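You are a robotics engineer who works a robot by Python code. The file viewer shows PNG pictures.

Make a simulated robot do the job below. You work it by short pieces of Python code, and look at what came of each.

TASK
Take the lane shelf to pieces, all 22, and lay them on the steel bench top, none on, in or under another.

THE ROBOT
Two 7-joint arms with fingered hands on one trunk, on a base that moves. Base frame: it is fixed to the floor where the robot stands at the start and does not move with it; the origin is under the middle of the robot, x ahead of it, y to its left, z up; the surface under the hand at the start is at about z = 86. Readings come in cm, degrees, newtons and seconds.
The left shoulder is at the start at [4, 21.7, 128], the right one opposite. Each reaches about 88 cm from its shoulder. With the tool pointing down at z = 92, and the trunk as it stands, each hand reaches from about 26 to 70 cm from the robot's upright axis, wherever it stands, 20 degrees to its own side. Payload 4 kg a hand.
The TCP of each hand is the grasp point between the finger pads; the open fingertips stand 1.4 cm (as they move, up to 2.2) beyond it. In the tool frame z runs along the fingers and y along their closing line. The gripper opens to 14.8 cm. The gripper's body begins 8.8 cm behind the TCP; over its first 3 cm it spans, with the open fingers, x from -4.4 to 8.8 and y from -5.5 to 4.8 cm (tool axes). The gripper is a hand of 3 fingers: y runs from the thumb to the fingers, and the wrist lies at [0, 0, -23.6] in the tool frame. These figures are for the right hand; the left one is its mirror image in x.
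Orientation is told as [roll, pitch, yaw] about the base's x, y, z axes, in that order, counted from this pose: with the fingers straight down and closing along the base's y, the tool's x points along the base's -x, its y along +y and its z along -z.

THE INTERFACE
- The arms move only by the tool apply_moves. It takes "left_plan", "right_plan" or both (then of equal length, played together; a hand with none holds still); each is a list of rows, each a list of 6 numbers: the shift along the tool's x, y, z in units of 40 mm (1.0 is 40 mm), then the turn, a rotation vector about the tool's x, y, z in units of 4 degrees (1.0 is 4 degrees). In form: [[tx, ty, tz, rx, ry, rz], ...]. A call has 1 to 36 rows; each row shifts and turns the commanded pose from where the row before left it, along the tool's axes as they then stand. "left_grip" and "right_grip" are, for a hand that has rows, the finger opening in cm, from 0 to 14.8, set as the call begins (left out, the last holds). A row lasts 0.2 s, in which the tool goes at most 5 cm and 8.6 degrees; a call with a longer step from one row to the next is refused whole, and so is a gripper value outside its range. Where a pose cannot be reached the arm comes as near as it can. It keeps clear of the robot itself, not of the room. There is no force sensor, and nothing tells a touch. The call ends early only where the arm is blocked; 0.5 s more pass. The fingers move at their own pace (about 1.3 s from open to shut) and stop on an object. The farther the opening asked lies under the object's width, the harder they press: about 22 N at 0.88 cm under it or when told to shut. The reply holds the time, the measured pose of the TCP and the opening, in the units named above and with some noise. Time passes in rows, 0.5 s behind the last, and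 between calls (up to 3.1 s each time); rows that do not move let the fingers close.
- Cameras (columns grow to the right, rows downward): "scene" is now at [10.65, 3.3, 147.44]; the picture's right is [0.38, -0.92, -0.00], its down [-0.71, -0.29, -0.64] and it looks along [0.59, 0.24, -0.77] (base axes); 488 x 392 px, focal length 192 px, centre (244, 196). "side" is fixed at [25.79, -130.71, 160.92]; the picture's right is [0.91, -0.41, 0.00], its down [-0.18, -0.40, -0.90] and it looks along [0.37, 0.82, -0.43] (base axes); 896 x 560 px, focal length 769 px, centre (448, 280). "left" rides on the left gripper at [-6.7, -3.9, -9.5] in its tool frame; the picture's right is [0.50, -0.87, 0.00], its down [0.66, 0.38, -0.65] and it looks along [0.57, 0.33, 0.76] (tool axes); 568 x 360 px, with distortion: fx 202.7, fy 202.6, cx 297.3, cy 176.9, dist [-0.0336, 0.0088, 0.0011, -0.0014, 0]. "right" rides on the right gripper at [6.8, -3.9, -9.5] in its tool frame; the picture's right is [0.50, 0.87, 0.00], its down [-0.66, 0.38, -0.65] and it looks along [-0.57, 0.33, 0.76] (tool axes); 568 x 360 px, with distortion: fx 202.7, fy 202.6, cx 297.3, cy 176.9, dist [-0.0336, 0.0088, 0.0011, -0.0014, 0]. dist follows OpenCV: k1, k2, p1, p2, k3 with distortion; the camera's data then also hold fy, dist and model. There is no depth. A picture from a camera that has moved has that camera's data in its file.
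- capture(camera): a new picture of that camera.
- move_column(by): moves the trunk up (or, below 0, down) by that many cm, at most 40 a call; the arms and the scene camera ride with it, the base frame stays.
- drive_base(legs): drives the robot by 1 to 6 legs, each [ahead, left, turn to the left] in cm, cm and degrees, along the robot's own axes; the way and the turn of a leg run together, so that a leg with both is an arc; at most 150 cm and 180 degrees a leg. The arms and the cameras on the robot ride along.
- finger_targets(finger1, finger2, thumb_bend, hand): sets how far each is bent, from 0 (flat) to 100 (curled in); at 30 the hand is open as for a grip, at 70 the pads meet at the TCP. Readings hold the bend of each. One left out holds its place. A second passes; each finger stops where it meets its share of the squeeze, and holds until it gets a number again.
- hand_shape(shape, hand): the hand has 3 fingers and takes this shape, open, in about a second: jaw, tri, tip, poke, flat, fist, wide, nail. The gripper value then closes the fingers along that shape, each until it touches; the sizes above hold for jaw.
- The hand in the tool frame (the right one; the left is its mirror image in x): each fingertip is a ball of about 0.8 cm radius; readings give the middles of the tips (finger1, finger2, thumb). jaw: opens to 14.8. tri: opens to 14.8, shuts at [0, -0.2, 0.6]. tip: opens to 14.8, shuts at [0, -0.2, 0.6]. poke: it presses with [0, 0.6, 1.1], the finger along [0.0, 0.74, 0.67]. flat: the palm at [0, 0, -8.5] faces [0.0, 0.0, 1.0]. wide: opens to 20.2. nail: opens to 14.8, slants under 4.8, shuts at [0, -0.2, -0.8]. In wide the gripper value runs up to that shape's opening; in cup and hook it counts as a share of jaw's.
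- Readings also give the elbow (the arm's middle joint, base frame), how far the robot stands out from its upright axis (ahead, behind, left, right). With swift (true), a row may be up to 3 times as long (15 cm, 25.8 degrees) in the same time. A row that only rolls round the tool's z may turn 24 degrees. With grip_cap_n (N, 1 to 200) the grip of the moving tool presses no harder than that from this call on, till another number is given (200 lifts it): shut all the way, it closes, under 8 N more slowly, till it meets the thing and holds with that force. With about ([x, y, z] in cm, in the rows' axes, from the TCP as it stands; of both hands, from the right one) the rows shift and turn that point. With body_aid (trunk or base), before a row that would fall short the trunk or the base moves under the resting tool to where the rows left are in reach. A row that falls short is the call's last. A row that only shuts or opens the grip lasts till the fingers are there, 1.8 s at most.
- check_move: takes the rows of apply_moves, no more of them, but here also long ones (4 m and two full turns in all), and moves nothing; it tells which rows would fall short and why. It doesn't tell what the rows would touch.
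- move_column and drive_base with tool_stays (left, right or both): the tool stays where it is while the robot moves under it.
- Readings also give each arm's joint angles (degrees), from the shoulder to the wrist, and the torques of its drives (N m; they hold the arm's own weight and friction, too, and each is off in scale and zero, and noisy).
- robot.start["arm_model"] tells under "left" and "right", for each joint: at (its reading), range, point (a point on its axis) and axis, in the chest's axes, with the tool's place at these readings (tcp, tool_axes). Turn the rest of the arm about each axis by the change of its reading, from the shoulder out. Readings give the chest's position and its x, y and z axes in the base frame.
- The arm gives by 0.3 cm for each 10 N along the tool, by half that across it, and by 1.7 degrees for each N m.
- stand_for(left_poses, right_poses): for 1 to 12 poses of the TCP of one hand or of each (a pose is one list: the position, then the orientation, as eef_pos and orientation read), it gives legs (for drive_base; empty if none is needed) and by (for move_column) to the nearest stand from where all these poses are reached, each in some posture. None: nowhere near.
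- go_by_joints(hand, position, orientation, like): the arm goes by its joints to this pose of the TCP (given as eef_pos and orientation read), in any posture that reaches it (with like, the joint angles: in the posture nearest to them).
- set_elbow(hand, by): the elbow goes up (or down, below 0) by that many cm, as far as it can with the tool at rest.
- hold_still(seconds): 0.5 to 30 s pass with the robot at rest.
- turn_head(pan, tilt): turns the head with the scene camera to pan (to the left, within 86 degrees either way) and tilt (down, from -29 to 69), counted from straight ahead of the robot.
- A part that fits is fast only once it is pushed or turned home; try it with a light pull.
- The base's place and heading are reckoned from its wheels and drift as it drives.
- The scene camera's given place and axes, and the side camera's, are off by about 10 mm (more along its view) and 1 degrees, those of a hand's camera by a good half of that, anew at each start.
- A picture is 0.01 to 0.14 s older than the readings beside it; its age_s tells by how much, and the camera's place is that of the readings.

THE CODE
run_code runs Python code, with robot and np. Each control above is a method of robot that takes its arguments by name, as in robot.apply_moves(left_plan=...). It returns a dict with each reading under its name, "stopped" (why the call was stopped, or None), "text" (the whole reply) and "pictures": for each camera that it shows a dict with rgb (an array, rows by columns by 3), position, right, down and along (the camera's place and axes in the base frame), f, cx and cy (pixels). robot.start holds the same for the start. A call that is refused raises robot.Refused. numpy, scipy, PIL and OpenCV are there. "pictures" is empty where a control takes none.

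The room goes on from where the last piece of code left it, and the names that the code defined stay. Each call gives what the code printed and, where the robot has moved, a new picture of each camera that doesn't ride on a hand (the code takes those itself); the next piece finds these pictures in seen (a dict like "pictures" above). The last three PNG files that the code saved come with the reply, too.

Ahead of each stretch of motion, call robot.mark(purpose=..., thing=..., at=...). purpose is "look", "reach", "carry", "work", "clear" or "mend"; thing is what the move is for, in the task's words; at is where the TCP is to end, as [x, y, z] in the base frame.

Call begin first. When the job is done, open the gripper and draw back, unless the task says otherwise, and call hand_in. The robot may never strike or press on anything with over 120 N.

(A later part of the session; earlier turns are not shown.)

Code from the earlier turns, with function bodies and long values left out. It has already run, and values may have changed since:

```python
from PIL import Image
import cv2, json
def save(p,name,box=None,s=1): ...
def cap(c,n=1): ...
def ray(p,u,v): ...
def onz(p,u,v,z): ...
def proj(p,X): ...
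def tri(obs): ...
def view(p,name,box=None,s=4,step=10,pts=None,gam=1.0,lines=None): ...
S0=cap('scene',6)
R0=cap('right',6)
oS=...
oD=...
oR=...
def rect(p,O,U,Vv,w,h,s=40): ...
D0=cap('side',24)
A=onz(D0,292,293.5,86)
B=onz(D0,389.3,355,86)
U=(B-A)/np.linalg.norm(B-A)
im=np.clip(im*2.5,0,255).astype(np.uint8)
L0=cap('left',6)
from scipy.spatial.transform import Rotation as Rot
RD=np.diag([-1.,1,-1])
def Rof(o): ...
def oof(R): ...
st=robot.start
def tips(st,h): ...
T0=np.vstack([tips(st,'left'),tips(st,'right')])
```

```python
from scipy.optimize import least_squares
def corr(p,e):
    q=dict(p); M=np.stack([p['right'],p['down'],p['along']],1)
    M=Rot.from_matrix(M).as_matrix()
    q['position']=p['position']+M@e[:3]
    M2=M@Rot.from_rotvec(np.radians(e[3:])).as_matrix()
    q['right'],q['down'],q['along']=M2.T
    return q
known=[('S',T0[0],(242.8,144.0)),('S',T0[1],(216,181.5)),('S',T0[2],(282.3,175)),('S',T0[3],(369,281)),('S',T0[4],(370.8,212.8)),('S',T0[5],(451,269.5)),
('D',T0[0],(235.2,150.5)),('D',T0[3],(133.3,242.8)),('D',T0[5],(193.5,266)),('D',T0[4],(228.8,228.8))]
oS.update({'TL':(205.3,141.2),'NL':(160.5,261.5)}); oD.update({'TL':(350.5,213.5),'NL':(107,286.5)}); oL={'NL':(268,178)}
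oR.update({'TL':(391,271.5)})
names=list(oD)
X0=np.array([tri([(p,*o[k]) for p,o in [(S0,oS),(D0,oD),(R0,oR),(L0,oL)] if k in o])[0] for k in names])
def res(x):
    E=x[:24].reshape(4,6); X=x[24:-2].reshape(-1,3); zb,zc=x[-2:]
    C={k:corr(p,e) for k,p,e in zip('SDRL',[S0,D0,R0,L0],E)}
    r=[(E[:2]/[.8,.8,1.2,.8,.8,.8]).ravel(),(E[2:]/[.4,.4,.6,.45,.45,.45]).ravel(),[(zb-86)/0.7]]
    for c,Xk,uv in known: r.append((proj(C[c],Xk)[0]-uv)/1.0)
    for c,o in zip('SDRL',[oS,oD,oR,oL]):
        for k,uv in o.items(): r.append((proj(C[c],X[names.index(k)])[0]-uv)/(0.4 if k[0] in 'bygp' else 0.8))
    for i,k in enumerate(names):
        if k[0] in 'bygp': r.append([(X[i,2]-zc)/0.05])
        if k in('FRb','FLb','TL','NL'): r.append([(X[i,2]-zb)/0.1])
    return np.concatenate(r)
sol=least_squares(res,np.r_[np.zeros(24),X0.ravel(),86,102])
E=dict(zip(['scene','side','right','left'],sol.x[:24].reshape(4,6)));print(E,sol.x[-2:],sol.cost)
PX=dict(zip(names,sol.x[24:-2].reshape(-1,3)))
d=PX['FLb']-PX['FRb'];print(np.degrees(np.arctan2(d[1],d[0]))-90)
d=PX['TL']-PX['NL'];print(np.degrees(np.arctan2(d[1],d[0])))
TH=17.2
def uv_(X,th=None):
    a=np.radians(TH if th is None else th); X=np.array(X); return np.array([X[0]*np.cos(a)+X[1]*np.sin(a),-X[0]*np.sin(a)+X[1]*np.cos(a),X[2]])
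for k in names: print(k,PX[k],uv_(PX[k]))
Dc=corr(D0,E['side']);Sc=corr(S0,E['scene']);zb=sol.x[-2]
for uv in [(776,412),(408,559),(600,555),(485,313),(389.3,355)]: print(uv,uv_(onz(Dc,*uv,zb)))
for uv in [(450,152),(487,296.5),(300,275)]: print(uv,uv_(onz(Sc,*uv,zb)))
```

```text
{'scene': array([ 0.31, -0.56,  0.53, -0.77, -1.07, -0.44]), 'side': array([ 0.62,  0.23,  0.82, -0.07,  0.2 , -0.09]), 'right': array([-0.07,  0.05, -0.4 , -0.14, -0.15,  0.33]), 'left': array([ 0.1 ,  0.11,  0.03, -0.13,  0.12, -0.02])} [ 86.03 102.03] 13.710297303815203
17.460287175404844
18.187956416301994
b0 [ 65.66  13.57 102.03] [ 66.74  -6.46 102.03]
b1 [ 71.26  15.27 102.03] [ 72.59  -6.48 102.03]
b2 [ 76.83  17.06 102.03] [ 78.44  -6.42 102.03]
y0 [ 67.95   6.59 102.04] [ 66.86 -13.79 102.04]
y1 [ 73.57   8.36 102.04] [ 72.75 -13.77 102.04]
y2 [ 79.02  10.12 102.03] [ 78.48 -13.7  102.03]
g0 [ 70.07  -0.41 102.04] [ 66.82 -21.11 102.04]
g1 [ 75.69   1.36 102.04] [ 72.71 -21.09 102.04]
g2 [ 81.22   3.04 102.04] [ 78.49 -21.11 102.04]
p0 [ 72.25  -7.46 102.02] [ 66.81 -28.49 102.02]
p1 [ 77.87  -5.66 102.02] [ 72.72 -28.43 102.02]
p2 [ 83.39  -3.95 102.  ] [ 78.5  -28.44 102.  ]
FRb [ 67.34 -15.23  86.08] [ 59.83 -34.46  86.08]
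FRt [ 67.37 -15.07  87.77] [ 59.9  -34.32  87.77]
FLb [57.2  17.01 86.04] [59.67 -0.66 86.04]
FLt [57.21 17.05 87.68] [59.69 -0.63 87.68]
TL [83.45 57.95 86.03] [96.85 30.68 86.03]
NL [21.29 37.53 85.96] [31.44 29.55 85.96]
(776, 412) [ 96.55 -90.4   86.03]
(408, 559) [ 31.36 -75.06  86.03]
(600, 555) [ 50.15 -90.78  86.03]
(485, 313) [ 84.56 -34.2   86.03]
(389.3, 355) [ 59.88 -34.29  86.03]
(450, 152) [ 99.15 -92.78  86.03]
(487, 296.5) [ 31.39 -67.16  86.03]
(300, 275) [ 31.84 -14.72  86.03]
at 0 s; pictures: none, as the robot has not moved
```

```python
def xy_(U,th=None):
    a=np.radians(TH if th is None else th); return np.array([U[0]*np.cos(a)-U[1]*np.sin(a),U[0]*np.sin(a)+U[1]*np.cos(a),U[2]])
AM=robot.start['arm_model']
def fk(h,q):
    m=AM[h]; R=np.eye(3); t=np.zeros(3); pts=[]
    for i in range(7):
        a=np.array(m['axis'][i]);p=np.array(m['point'][i]); pts.append(R@p+t)
        Ri=Rot.from_rotvec(a/np.linalg.norm(a)*np.radians(q[i]-m['at'][i])).as_matrix()
        t=R@(p-Ri@p)+t; R=R@Ri
    return R@np.array(m['tcp'])+t,R@np.array(m['tool_axes']).T,np.array(pts)
def ik(h,p,R,q0,chest,head):
    C=Rot.from_euler('z',head,degrees=True).as_matrix()
    pl=C.T@(np.array(p)-chest); Rl=C.T@R; rg=np.array(AM[h]['range']); q0=np.clip(q0,rg[:,0]+3.1,rg[:,1]-3.1)
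    def f(q):
        a,b,_=fk(h,q); return np.r_[(a-pl),np.degrees(Rot.from_matrix(Rl.T@b).as_rotvec())/2,(q-q0)*0.002]
    s=least_squares(f,q0,bounds=(rg[:,0]+3,rg[:,1]-3)); return s.x,np.linalg.norm(s.fun[:6])
poses=[list(xy_((u,v,z)))+[0,0,-162.8] for u,v,z in [(78.5,-28.4,101.9),(78.5,-28.4,108),(78.5,-6.4,108),(66,23.5,100),(42,23.5,100),(42,8.5,100)]]
r=robot.stand_for(left_poses=poses);print(r['text'])
ax=xy_((1,-24.5,0));head=TH-45
chest=ax+[0.9*np.cos(np.radians(head)),0.9*np.sin(np.radians(head)),128];print(ax,head)
q=np.array([100,80,-87,40,-111,118,70.])
for P_ in poses:
    q,e=ik('left',P_[:3],Rof(P_[3:]),q,chest,head);print(q,e)
```

```text
legs: [[7.5, -15.0, 0.0], [0.0, 0.0, -60.0]]
by: 0.0
[  8.2  -23.11   0.  ] -27.8
[  87.07   50.25  -90.36   47.71 -122.9   105.37   99.18] 0.0006962201539026352
[  94.96   50.1   -93.67   47.47 -124.86  113.06   95.21] 0.00019939122697364608
[  99.03   74.99  -96.16   57.05 -127.52  114.76   78.94] 0.0003379356657299824
[  99.37  108.34 -103.05   59.65 -122.64  102.7    54.66] 0.0003850876578324095
[  69.16  144.   -104.4   109.65 -101.24   70.26   76.91] 0.0044385603513618565
[  71.83  137.31  -99.12  135.4  -117.89   77.58  111.42] 0.0010368895568365227
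at 0 s; pictures: scene, side
```

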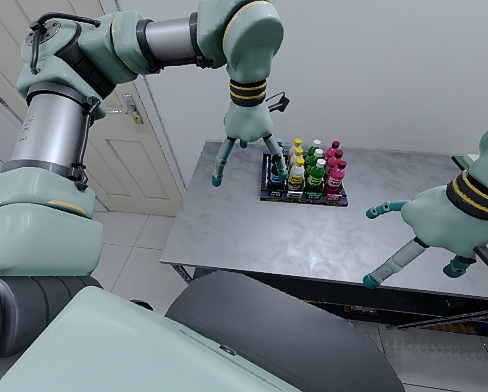

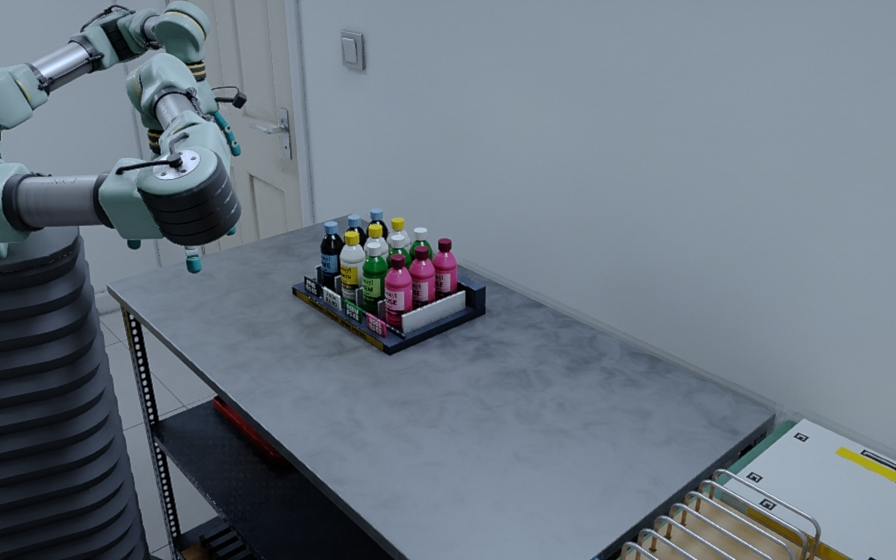

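```python
ax=xy_((1.5,-23.2,0))
robot.mark(purpose='reach',thing='front blue bottle of the lane shelf',at=[65.7,13.6,102.0])
r=robot.drive_base(legs=[[float(ax[0]+0.47),float(ax[1]-0.15),0],[0,0,-24.8]])
print(r['text']); last=r
```

```text
t: 3.3
left_eef_pos: [53.76, -24.4, 118.0]
left_orientation: [0.0, 0.2, -24.5]
left_opening: 14.79
left_shape: jaw
left_bend: [30.0, 30.0, 30.0]
left_fingertips: [[-7.08, 4.18, 0.6], [7.15, 4.13, 0.59], [0.01, -8.23, 0.57]]
left_joint angles: [108.5, 39.3, -87.8, 114.7, -111.5, 118.8, -53.5]
left_joint torques: [14.11, -1.48, 3.45, -2.25, -0.26, -0.06, -0.24]
left_elbow: [55.96, 3.04, 137.91]
right_eef_pos: [33.64, -50.49, 114.74]
right_orientation: [0.1, 0.2, -24.7]
right_opening: 14.79
right_shape: jaw
right_bend: [30.0, 30.0, 30.0]
right_fingertips: [[7.11, 4.1, 0.58], [-7.09, 4.14, 0.57], [0.0, -8.25, 0.62]]
right_joint angles: [94.5, 39.9, -72.0, 132.2, -119.5, 129.0, 138.5]
right_joint torques: [11.08, -1.83, 5.86, -0.82, 0.17, 0.2, -0.02]
right_elbow: [21.36, -74.67, 131.36]
trunk travel left (down, up): [-45.0, 5.6]
robot x, y, heading: [8.58, -21.77, -24.8]
stands out: [51.7, 27.6, 48.9, 49.9]
chest position: [9.09, -21.95, 128.07]
chest axes: [[0.9095, -0.4156, -0.0042], [0.4156, 0.9096, -0.0007], [0.0041, -0.0011, 1.0]]
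head pan, tilt: [22.4, 50.0]
at 3 s; pictures: scene, side
```

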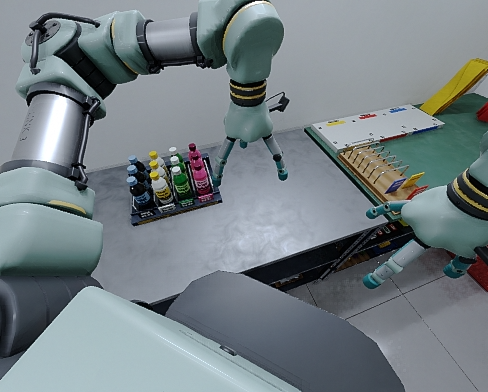

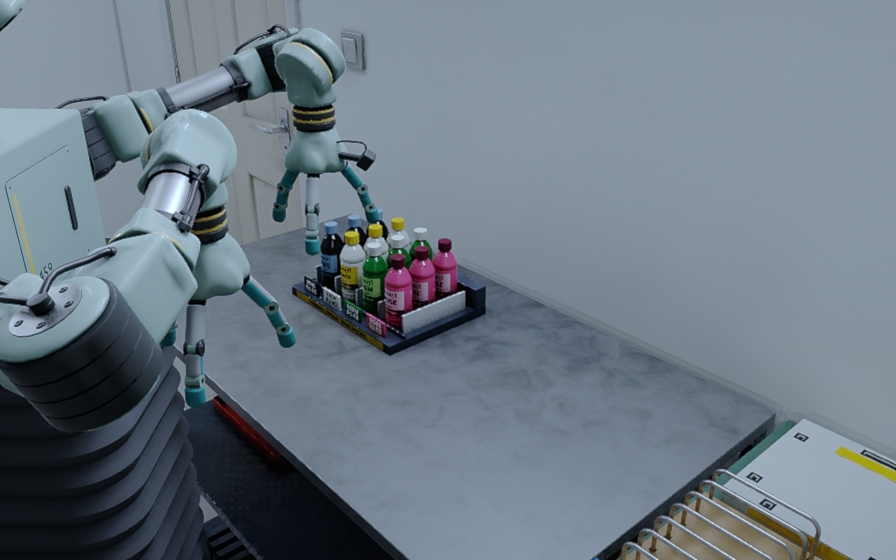

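```python
from scipy.spatial.transform import Slerp
def Rz(a): return Rot.from_euler('z',a,degrees=True).as_matrix()
def Rb(yaw=0,fwd=0,side=0):
    # tool pose in bench axes: yaw about vertical, then fingers swung toward +u by fwd, toward +v by side
    return Rz(TH)@Rot.from_euler('x',side,degrees=True).as_matrix()@Rot.from_euler('y',-fwd,degrees=True).as_matrix()@Rz(yaw)@RD
CMD={h:(np.array(last[h+'_eef_pos']),Rof(last[h+'_orientation'])) for h in('left','right')}
def dense(p0,R0,wps):
    # wps: (pos_uvz, R, blend radius, speed cm/row on the segment leading to it)
    Ps=[np.array(p0,float)]+[xy_(w[0]) for w in wps]; Rs=[R0]+[w[1] for w in wps]; n=len(wps)
    ang=[np.degrees(Rot.from_matrix(Rs[i].T@Rs[i+1]).magnitude()) for i in range(n)]
    L=[max(np.linalg.norm(Ps[i+1]-Ps[i]),1e-6) for i in range(n)]
    sl=Slerp(np.arange(n+1),Rot.from_matrix(Rs))
    lin=lambda s:(lambda i:Ps[i]+(Ps[i+1]-Ps[i])*(s-i))(min(int(s),n-1))
    S=np.linspace(0,n,n*200+1); P_=np.array([lin(s) for s in S]); V=np.array([wps[min(int(s),n-1)][3] for s in S],float)
    for i in range(1,n):
        b=wps[i-1][2]
        if b<=0: continue
        a=min(b/L[i-1],1.0 if i==1 else .5);c=min(b/L[i],1.0 if i==n-1 else .5)
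        A=lin(i-a);C=lin(i+c)
        for j,s in enumerate(S):
            if i-a<s<i+c:
                t=0.5*(s-i+a)/a if s<i else .5+.5*(s-i)/c
                P_[j]=(1-t)**2*A+2*t*(1-t)*Ps[i]+t*t*C
    return P_,sl(S),V
def plan(p0,R0,wps,acc=1.2,wmax=7.5,v0=0.5,v1=0.35):
    P_,RR,V=dense(p0,R0,wps)
    ds=np.linalg.norm(np.diff(P_,axis=0),axis=1); da=np.degrees((RR[:-1].inv()*RR[1:]).magnitude())
    dl=np.maximum(np.maximum(ds,da*0.55),1e-9)
    vm=np.minimum(V[:-1]*dl/np.maximum(ds,1e-9),wmax*dl/np.maximum(da,1e-9)); vm=np.minimum(vm,4.8)
    v=vm.copy(); v[0]=min(v[0],v0); v[-1]=min(v[-1],v1)
    for i in range(1,len(v)): v[i]=min(v[i],np.sqrt(v[i-1]**2+2*acc*dl[i]))
    for i in range(len(v)-2,-1,-1): v[i]=min(v[i],np.sqrt(v[i+1]**2+2*acc*dl[i]))
    t=np.r_[0,np.cumsum(dl/v)]; N=int(np.ceil(t[-1])); tt=np.linspace(0,t[-1],N+1)
    idx=np.interp(tt,t,np.arange(len(t)))
    Pn=np.stack([np.interp(idx,np.arange(len(t)),P_[:,k]) for k in range(3)],1)
    Rn=Slerp(np.arange(len(t)),RR)(np.clip(idx,0,len(t)-1)).as_matrix()
    rows=[[float(x) for x in np.r_[Rn[i].T@(Pn[i+1]-Pn[i])/4,np.degrees(Rot.from_matrix(Rn[i].T@Rn[i+1]).as_rotvec())/4]] for i in range(N)]
    return rows,Pn,Rn
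def show(r,h='left'):
    p=np.array(r[h+'_eef_pos']);R=Rof(r[h+'_orientation'])
    e=np.degrees(Rot.from_matrix(R@CMD[h][1].T).as_rotvec())
    print(f"t={r['t']} {h} uvz",uv_(p),'err',uv_(p-CMD[h][0]),'rot',e,'open',r[h+'_opening'],'stop',r['stopped'])
def go(h,wps,grip=None,cap_n=None,pre=0,post=0,**k):
    global last
    rows,Pn,Rn=plan(*CMD[h],wps,**k); rows=[[0]*6]*pre+rows+[[0]*6]*post
    assert len(rows)<=36,len(rows)
    kw={h+'_plan':rows}
    if grip is not None: kw[h+'_grip']=grip
    if cap_n is not None: kw['grip_cap_n']=cap_n
    last=robot.apply_moves(**kw); CMD[h]=(Pn[-1],Rn[-1]); show(last,h)
    if last['stopped'] or np.linalg.norm(np.array(last[h+'_eef_pos'])-Pn[-1])>1.0:
        print(last['text']); raise RuntimeError('short')
    return last
def grip(h,w,cap_n=None,n=1):
    global last
    kw={h+'_plan':[[0]*6]*n,h+'_grip':w}
    if cap_n is not None: kw['grip_cap_n']=cap_n
    last=robot.apply_moves(**kw); show(last,h); print('   tips',last[h+'_fingertips'],'bend',last[h+'_bend']); return last
def chk(h,poses):
    p,R=CMD[h]; rows=[]
    for U,R2 in poses:
        p2=xy_(U); rows.append([float(x) for x in np.r_[R.T@(p2-p)/4,np.degrees(Rot.from_matrix(R.T@R2).as_rotvec())/4]]); p,R=p2,R2
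    r=robot.check_move(**{h+'_plan':rows}); print(r['text'][:900]); return r
R_=Rb(0)
chk('left',[(U,R_) for U in [(66.8,-6.4,106),(66.8,-6.4,101.9),(66.8,-6.4,108),(44,24,108),(44,24,100),(78.5,-6.4,108),(44,9,100),(68,24,100),(68,24,108),(78.5,-28.4,101.9),(78.5,-28.4,108)]]);
S1=corr(cap('scene',4),E['scene'])
view(S1,'a.png',(115,130,235,235),9,pts=np.array([PX[k] for k in names]))
```

```text
every row is in reach
left fingertips at the last pose, as now bent (base frame): [[88.8, 2.1, 107.6], [75.2, -2.1, 107.5], [85.7, -11.8, 107.6]]
at 3 s; pictures: scene, side, a.png
```

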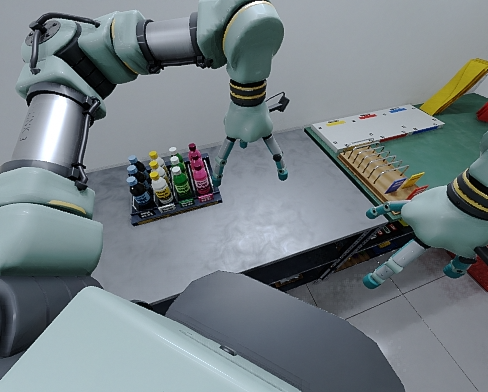

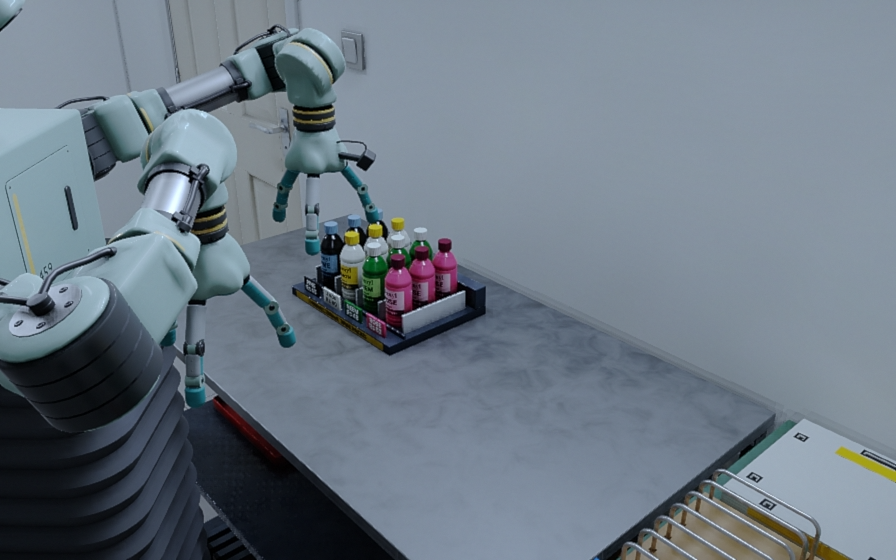

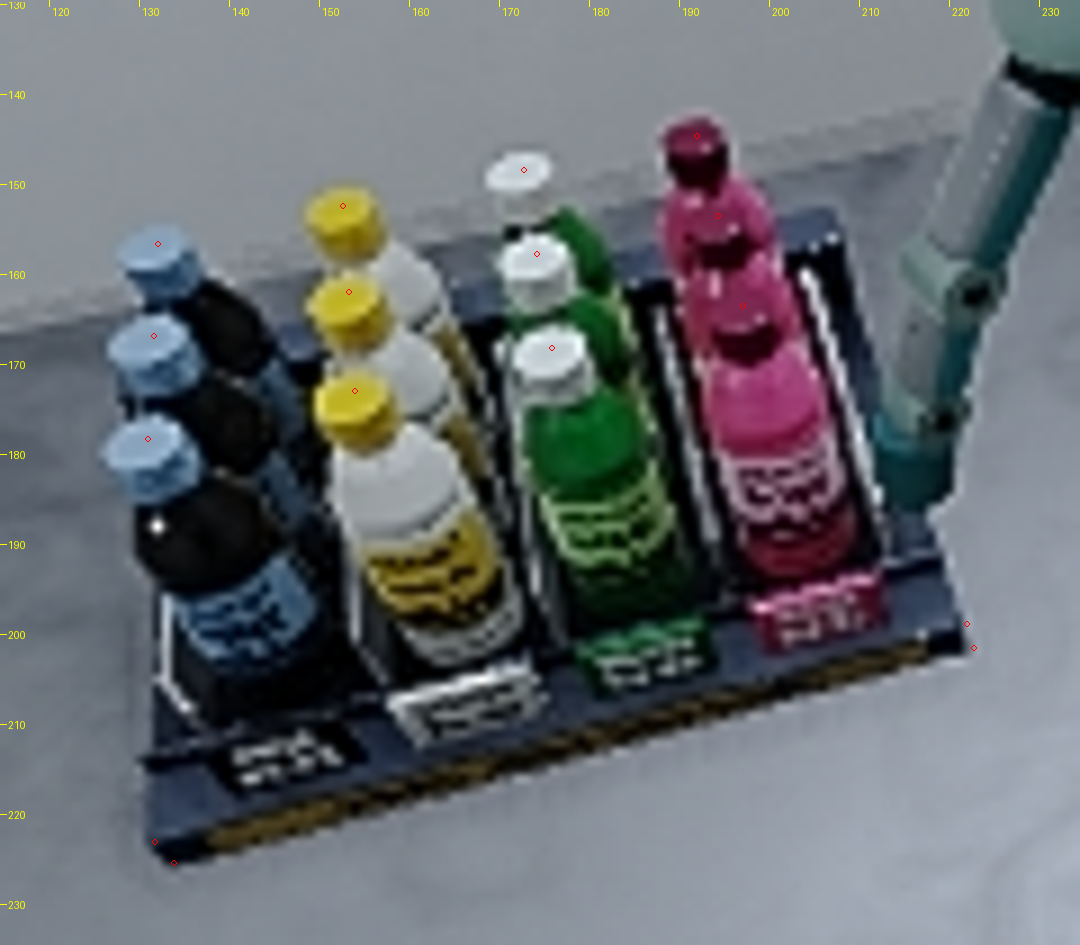

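```python
robot.mark(purpose='reach',thing='front blue bottle',at=list(xy_((66.8,-6.45,101.9))))
go('left',[((64,-10,109),Rb(-3),4,4.2),((66.8,-6.45,106),Rb(0),0,3)],grip=5.0)
print(last['left_fingertips'],last['left_joint angles'],last['trunk travel left (down, up)'])
L1=cap('left',4);D1=corr(cap('side',4),E['side'])
view(corr(L1,E['left']),'a.png',None,2.5,step=20,pts=np.vstack([[PX[k] for k in names if k[0] in 'bygp'],tips(last,'left')]))
view(D1,'b.png',(270,130,420,280),6,pts=tips(last,'left'))
```

```text
t=7.2 left uvz [ 66.62  -6.53 106.04] err [-0.18 -0.08  0.04] rot [-0.22  0.04  0.1 ] open 5.09 stop None
[[-2.87, 1.68, 0.61], [2.98, 1.79, 0.6], [0.07, -3.28, 0.6]] [102.2, 86.9, -99.4, 97.5, -125.9, 112.9, -74.5] [-45.0, 5.6]
at 7 s; pictures: scene, side, a.png, b.png
```

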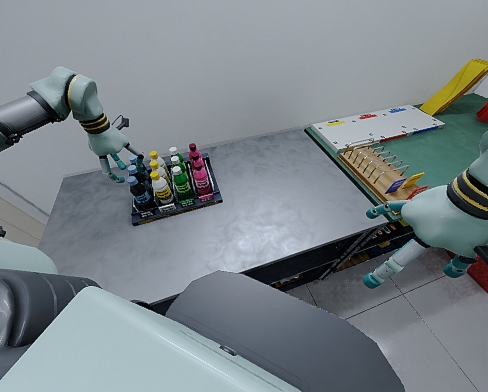

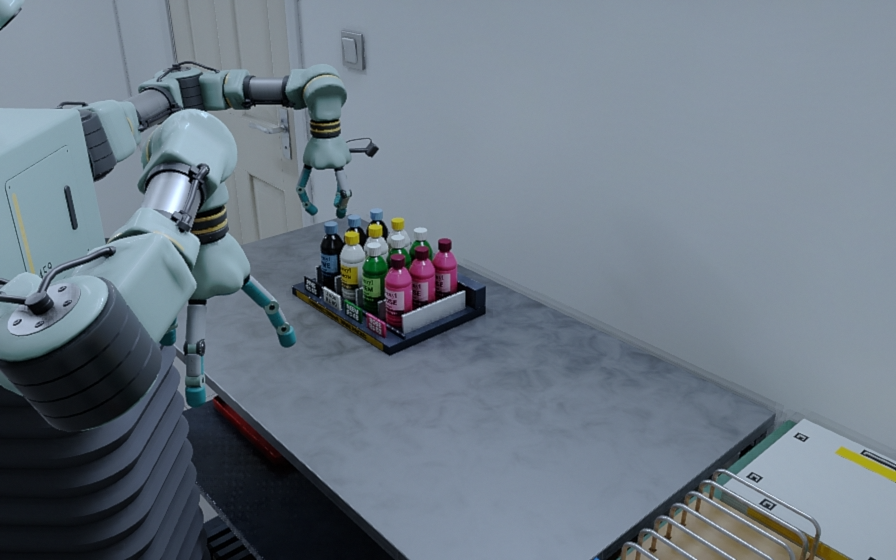

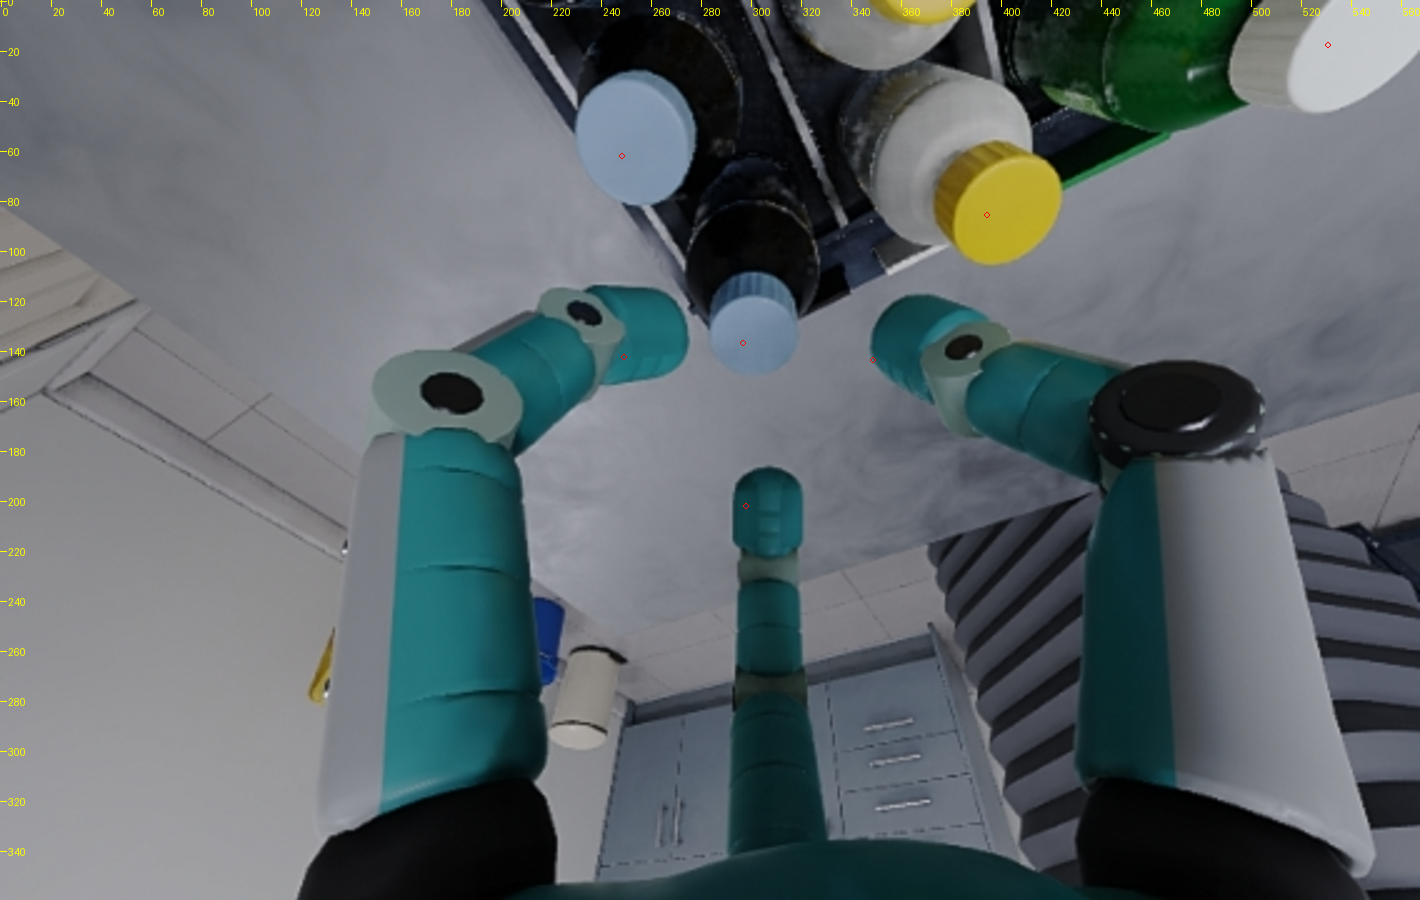

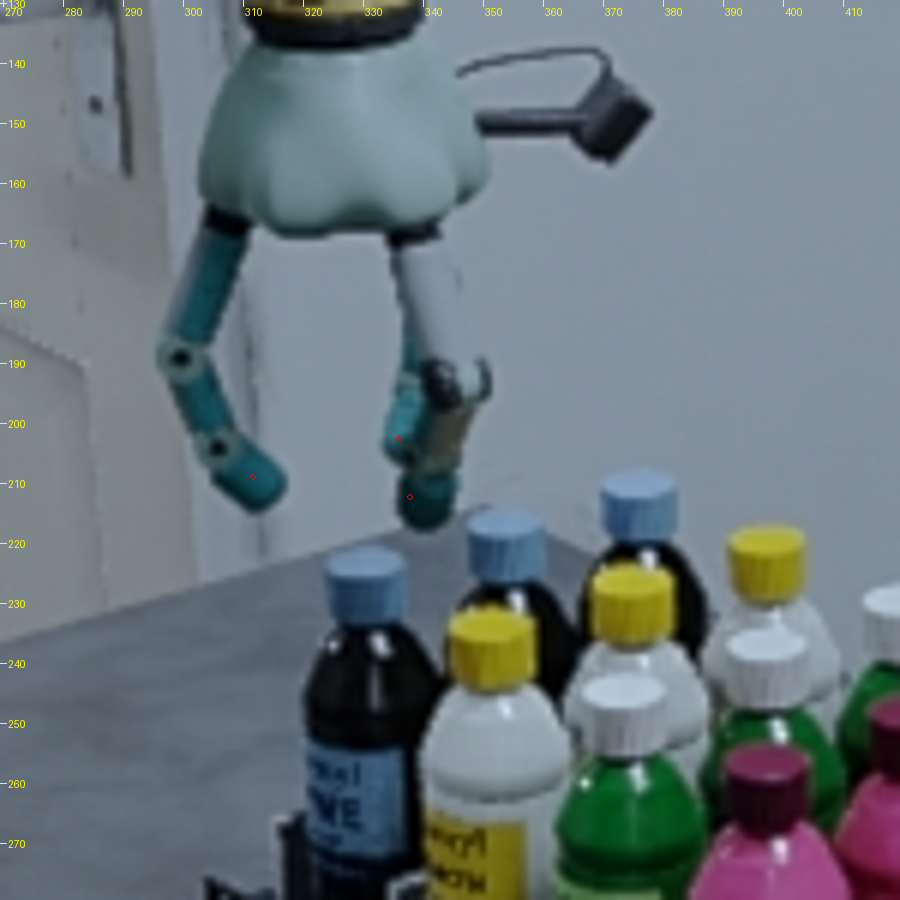

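```python
rr=robot.capture(camera='left'); print(rr['text'][:300])
T1=tips(last,'left')
view(L1,'a.png',(220,20,440,230),6,step=10)
view(L0,'b.png',(110,55,520,260),3.4,step=10)
print(L1['position'],T1)
```

```text
taken
[ 73.33  11.99 115.54] [[ 67.81  15.92 105.42]
 [ 62.19  14.28 105.44]
 [ 66.48  10.31 105.45]]
at 7 s; pictures: a.png, b.png
```

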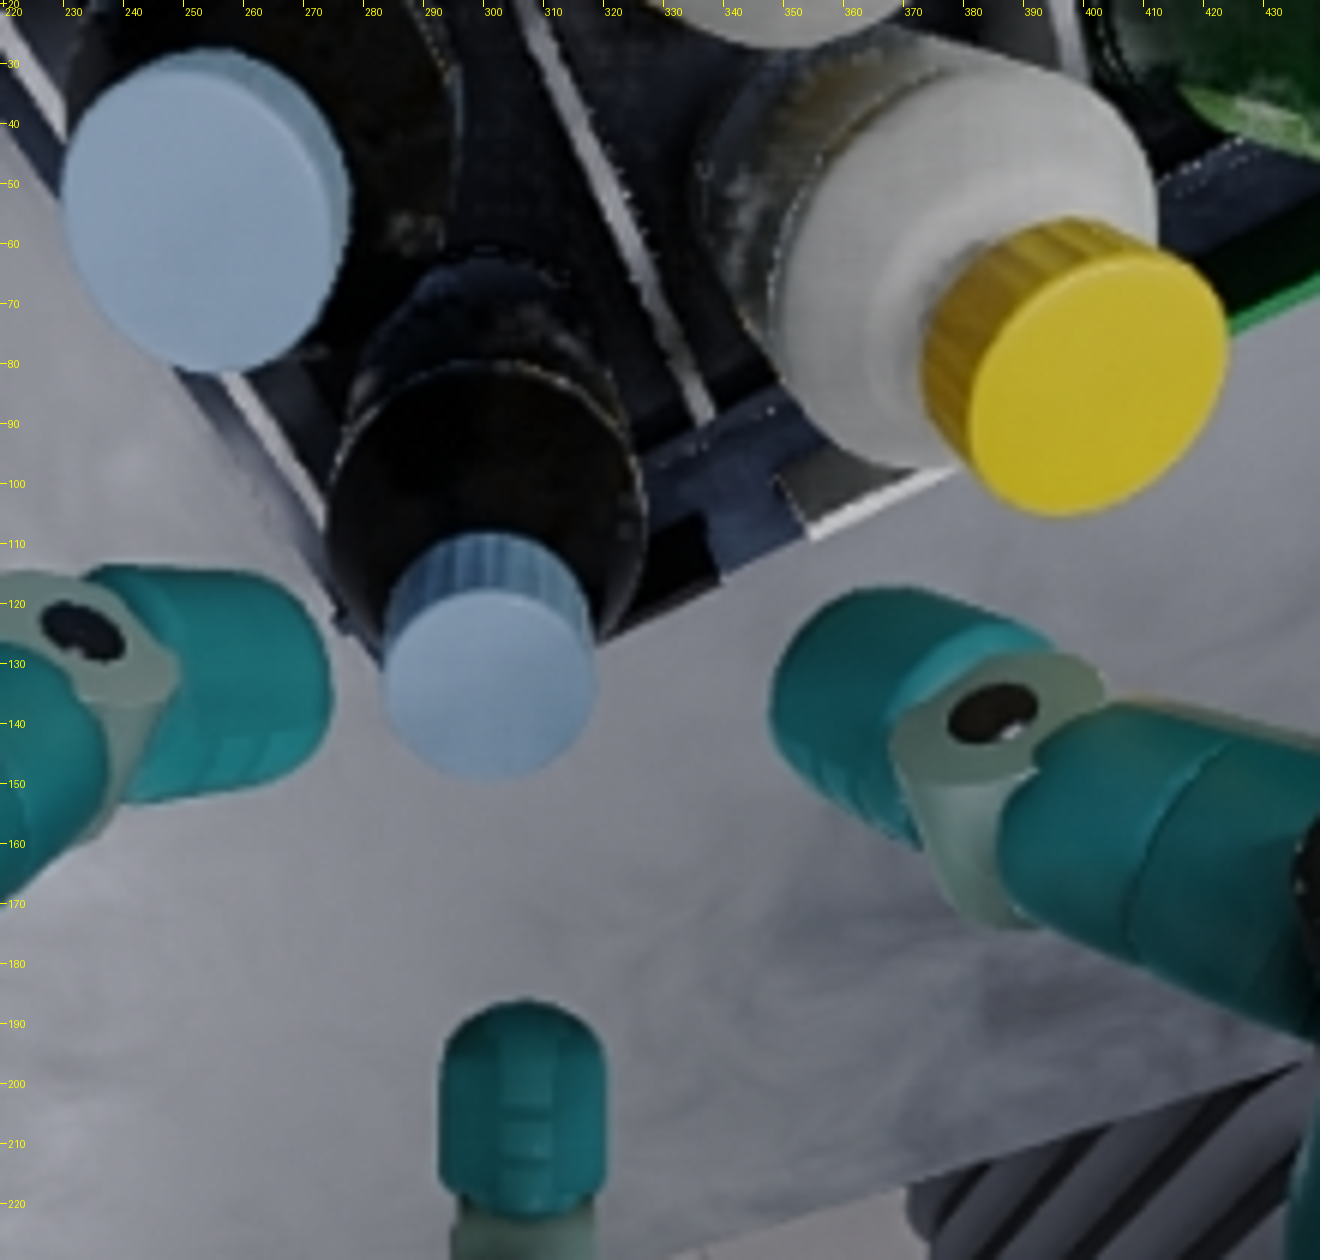

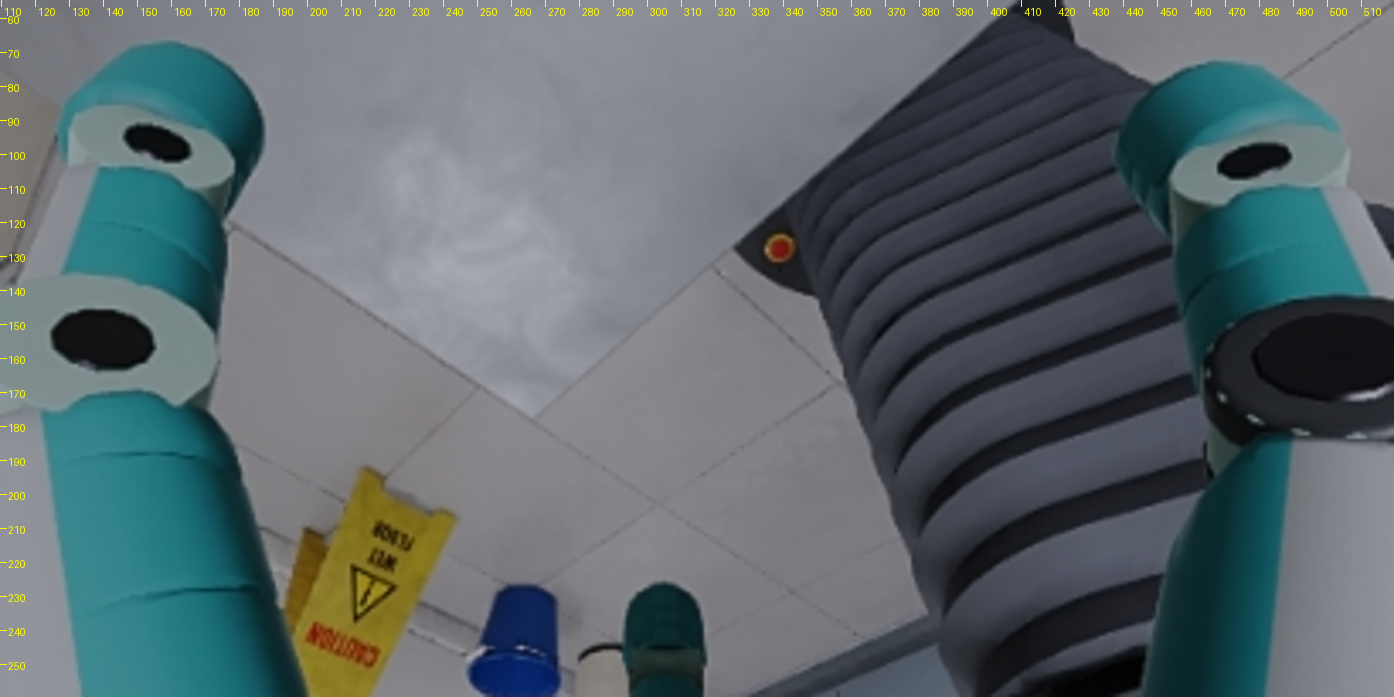

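```python
kn=[(L1,T1[0],(258.5,132.5)),(L1,T1[1],(306.5,198)),(L1,T1[2],(364,134.5)),(L0,T0[0],(160,94)),(L0,T0[1],(304.7,236)),(L0,T0[2],(466,100))]
capsobs=[('b0',(300.8,133.3)),('b1',(252.5,56.5)),('y0',(402.2,84.3))]
def res2(x):
    e=x[:6];d=x[6:9]
    r=[e/[.5,.5,.7,.6,.6,.6],d/[.5,.5,.3]]
    for p,X,uv in kn: r.append((proj(corr(p,e),X)[0]-uv)/2.0)
    for k,uv in capsobs: r.append((proj(corr(L1,e),PX[k]+d)[0]-uv)/1.5)
    r.append((proj(corr(L0,e),PX['NL'])[0]-(266.5,177))/1.5)
    return np.concatenate(r)
s=least_squares(res2,np.zeros(9));print(s.x,s.fun,s.cost)
E['left']=s.x[:6]
Lc=corr(L1,E['left'])
for k,uv in capsobs: print(k,uv_(onz(Lc,*uv,102.03+s.x[8])),uv_(PX[k]))
# cap diameter
print(np.linalg.norm(onz(Lc,283.5,133.5,102)-onz(Lc,318.3,133.5,102)))
```

```text
[-0.69  0.21  0.55 -0.58  0.72 -0.52 -0.14  0.4  -0.07] [-1.37  0.42  0.79 -0.97  1.2  -0.87 -0.28  0.79 -0.22  0.37  2.12 -0.03  1.01 -0.5   2.37  0.64 -1.95 -0.16  0.87 -1.19 -2.76 -0.02  0.88  0.24
 -0.11 -0.1  -0.65  1.38 -0.72] 17.88663801519502
b0 [ 66.82  -6.09 101.96] [ 66.74  -6.46 102.03]
b1 [ 72.58  -6.04 101.96] [ 72.59  -6.48 102.03]
y0 [ 66.78 -13.37 101.96] [ 66.86 -13.79 102.04]
2.557033081944271
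at 7 s; pictures: none, as the robot has not moved
```

```python
go('left',[((66.8,-6.15,101.5),Rb(0),0,2)])
grip('left',0,cap_n=20)
L2=corr(cap('left',2),E['left']);D2=corr(cap('side',2),E['side'])
view(L2,'a.png',None,2.5,step=20)
view(D2,'b.png',(270,170,420,320),6,pts=tips(last,'left'))
print(last['left_joint torques'])
```

```text
t=8.4 left uvz [ 66.6   -6.07 101.64] err [-0.2   0.08  0.14] rot [-0.25  0.13  0.1 ] open 5.09 stop None
t=10.4 left uvz [ 66.6   -6.29 101.47] err [-0.2  -0.14 -0.03] rot [-0.22  0.04  0.1 ] open 2.35 stop None
   tips [[-1.8, 0.94, 0.49], [1.62, 1.0, 0.55], [0.02, -1.61, 0.44]] bend [64.0, 65.0, 64.0]
[7.32, -1.75, 4.2, -0.49, -0.29, 0.14, -0.26]
at 10 s; pictures: scene, side, a.png, b.png
```

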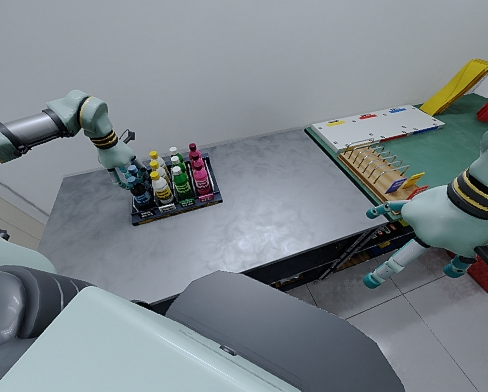

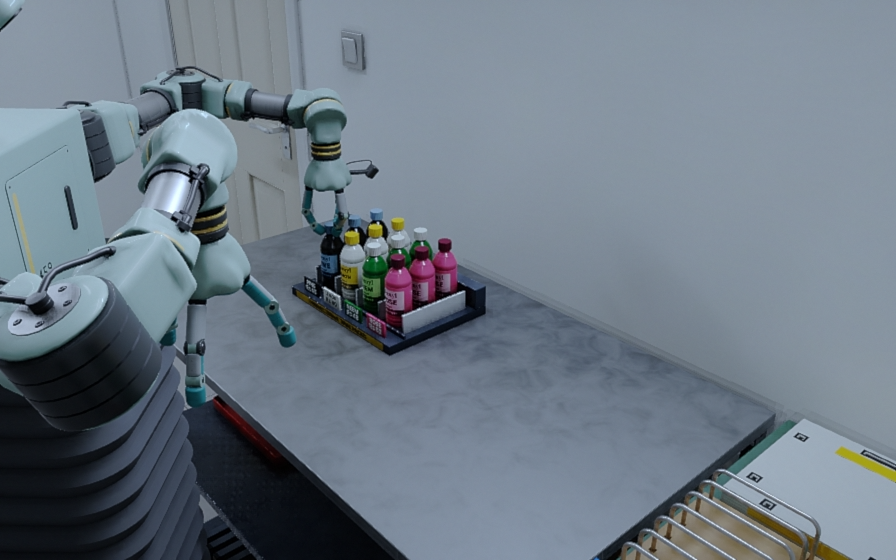

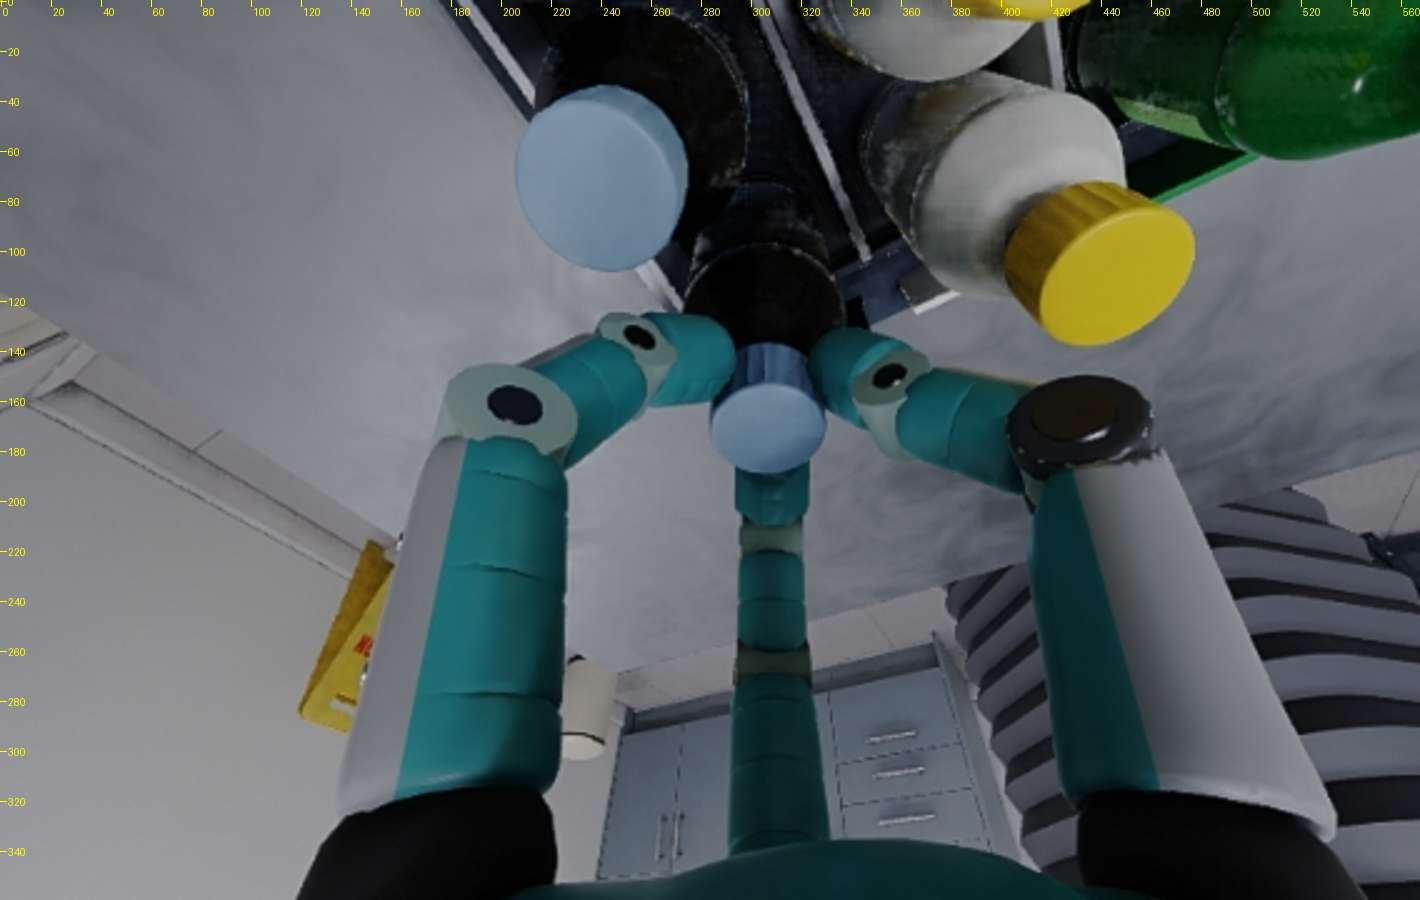

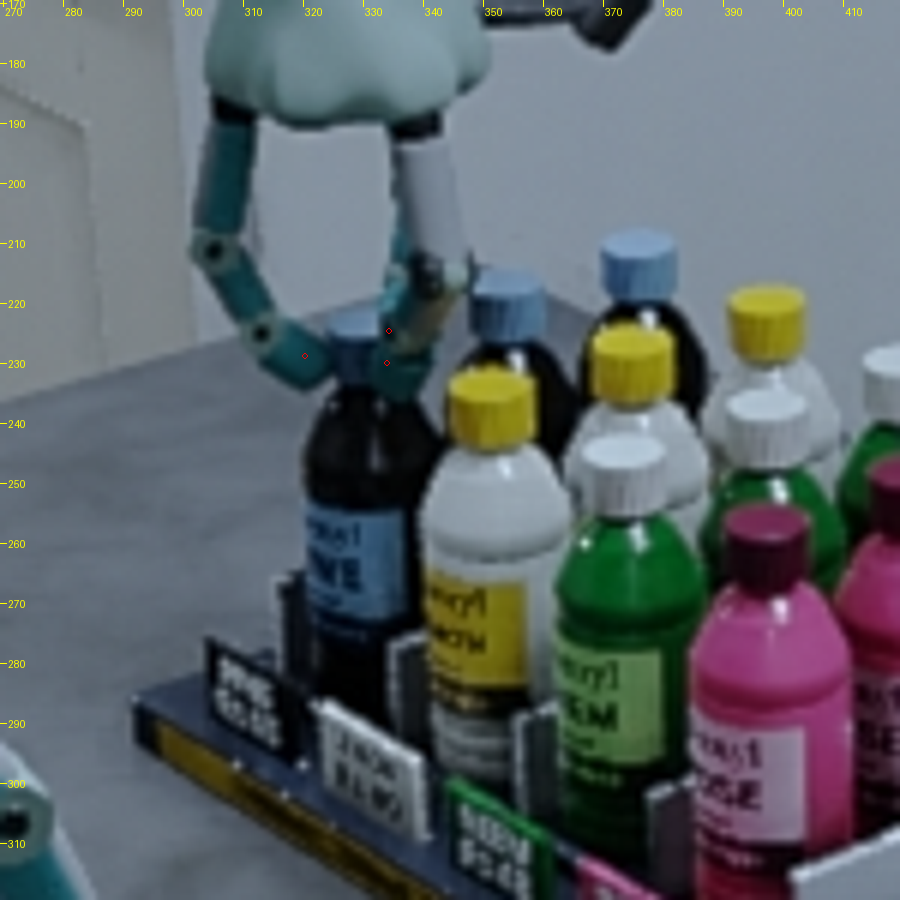

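```python
robot.mark(purpose='carry',thing='front blue bottle',at=list(xy_((44,24,99.8))))
go('left',[((66.6,-6.15,109),Rb(0),2.5,2.2),((44,24,106),Rb(0),4,3.8),((44,24,101.0),Rb(0),0,2)])
L3=corr(cap('left',2),E['left']);D3=corr(cap('side',4),E['side']);S3=corr(cap('scene',4),E['scene'])
view(L3,'a.png',None,2.5,step=20)
view(D3,'b.png',(120,130,380,330),5,pts=[xy_((44,24,86)),xy_((44,24,101.5))])
print(last['left_joint angles'],last['left_fingertips'])
```

```text
t=14.3 left uvz [ 43.8   24.04 101.  ] err [-0.2   0.04  0.  ] rot [-0.35  0.1   0.1 ] open 2.3 stop None
[103.1, 142.3, -94.3, 110.8, -139.0, 120.0, -120.5] [[-1.73, 1.03, 0.45], [1.62, 1.0, 0.55], [-0.02, -1.58, 0.57]]
at 14 s; pictures: scene, side, a.png, b.png
```

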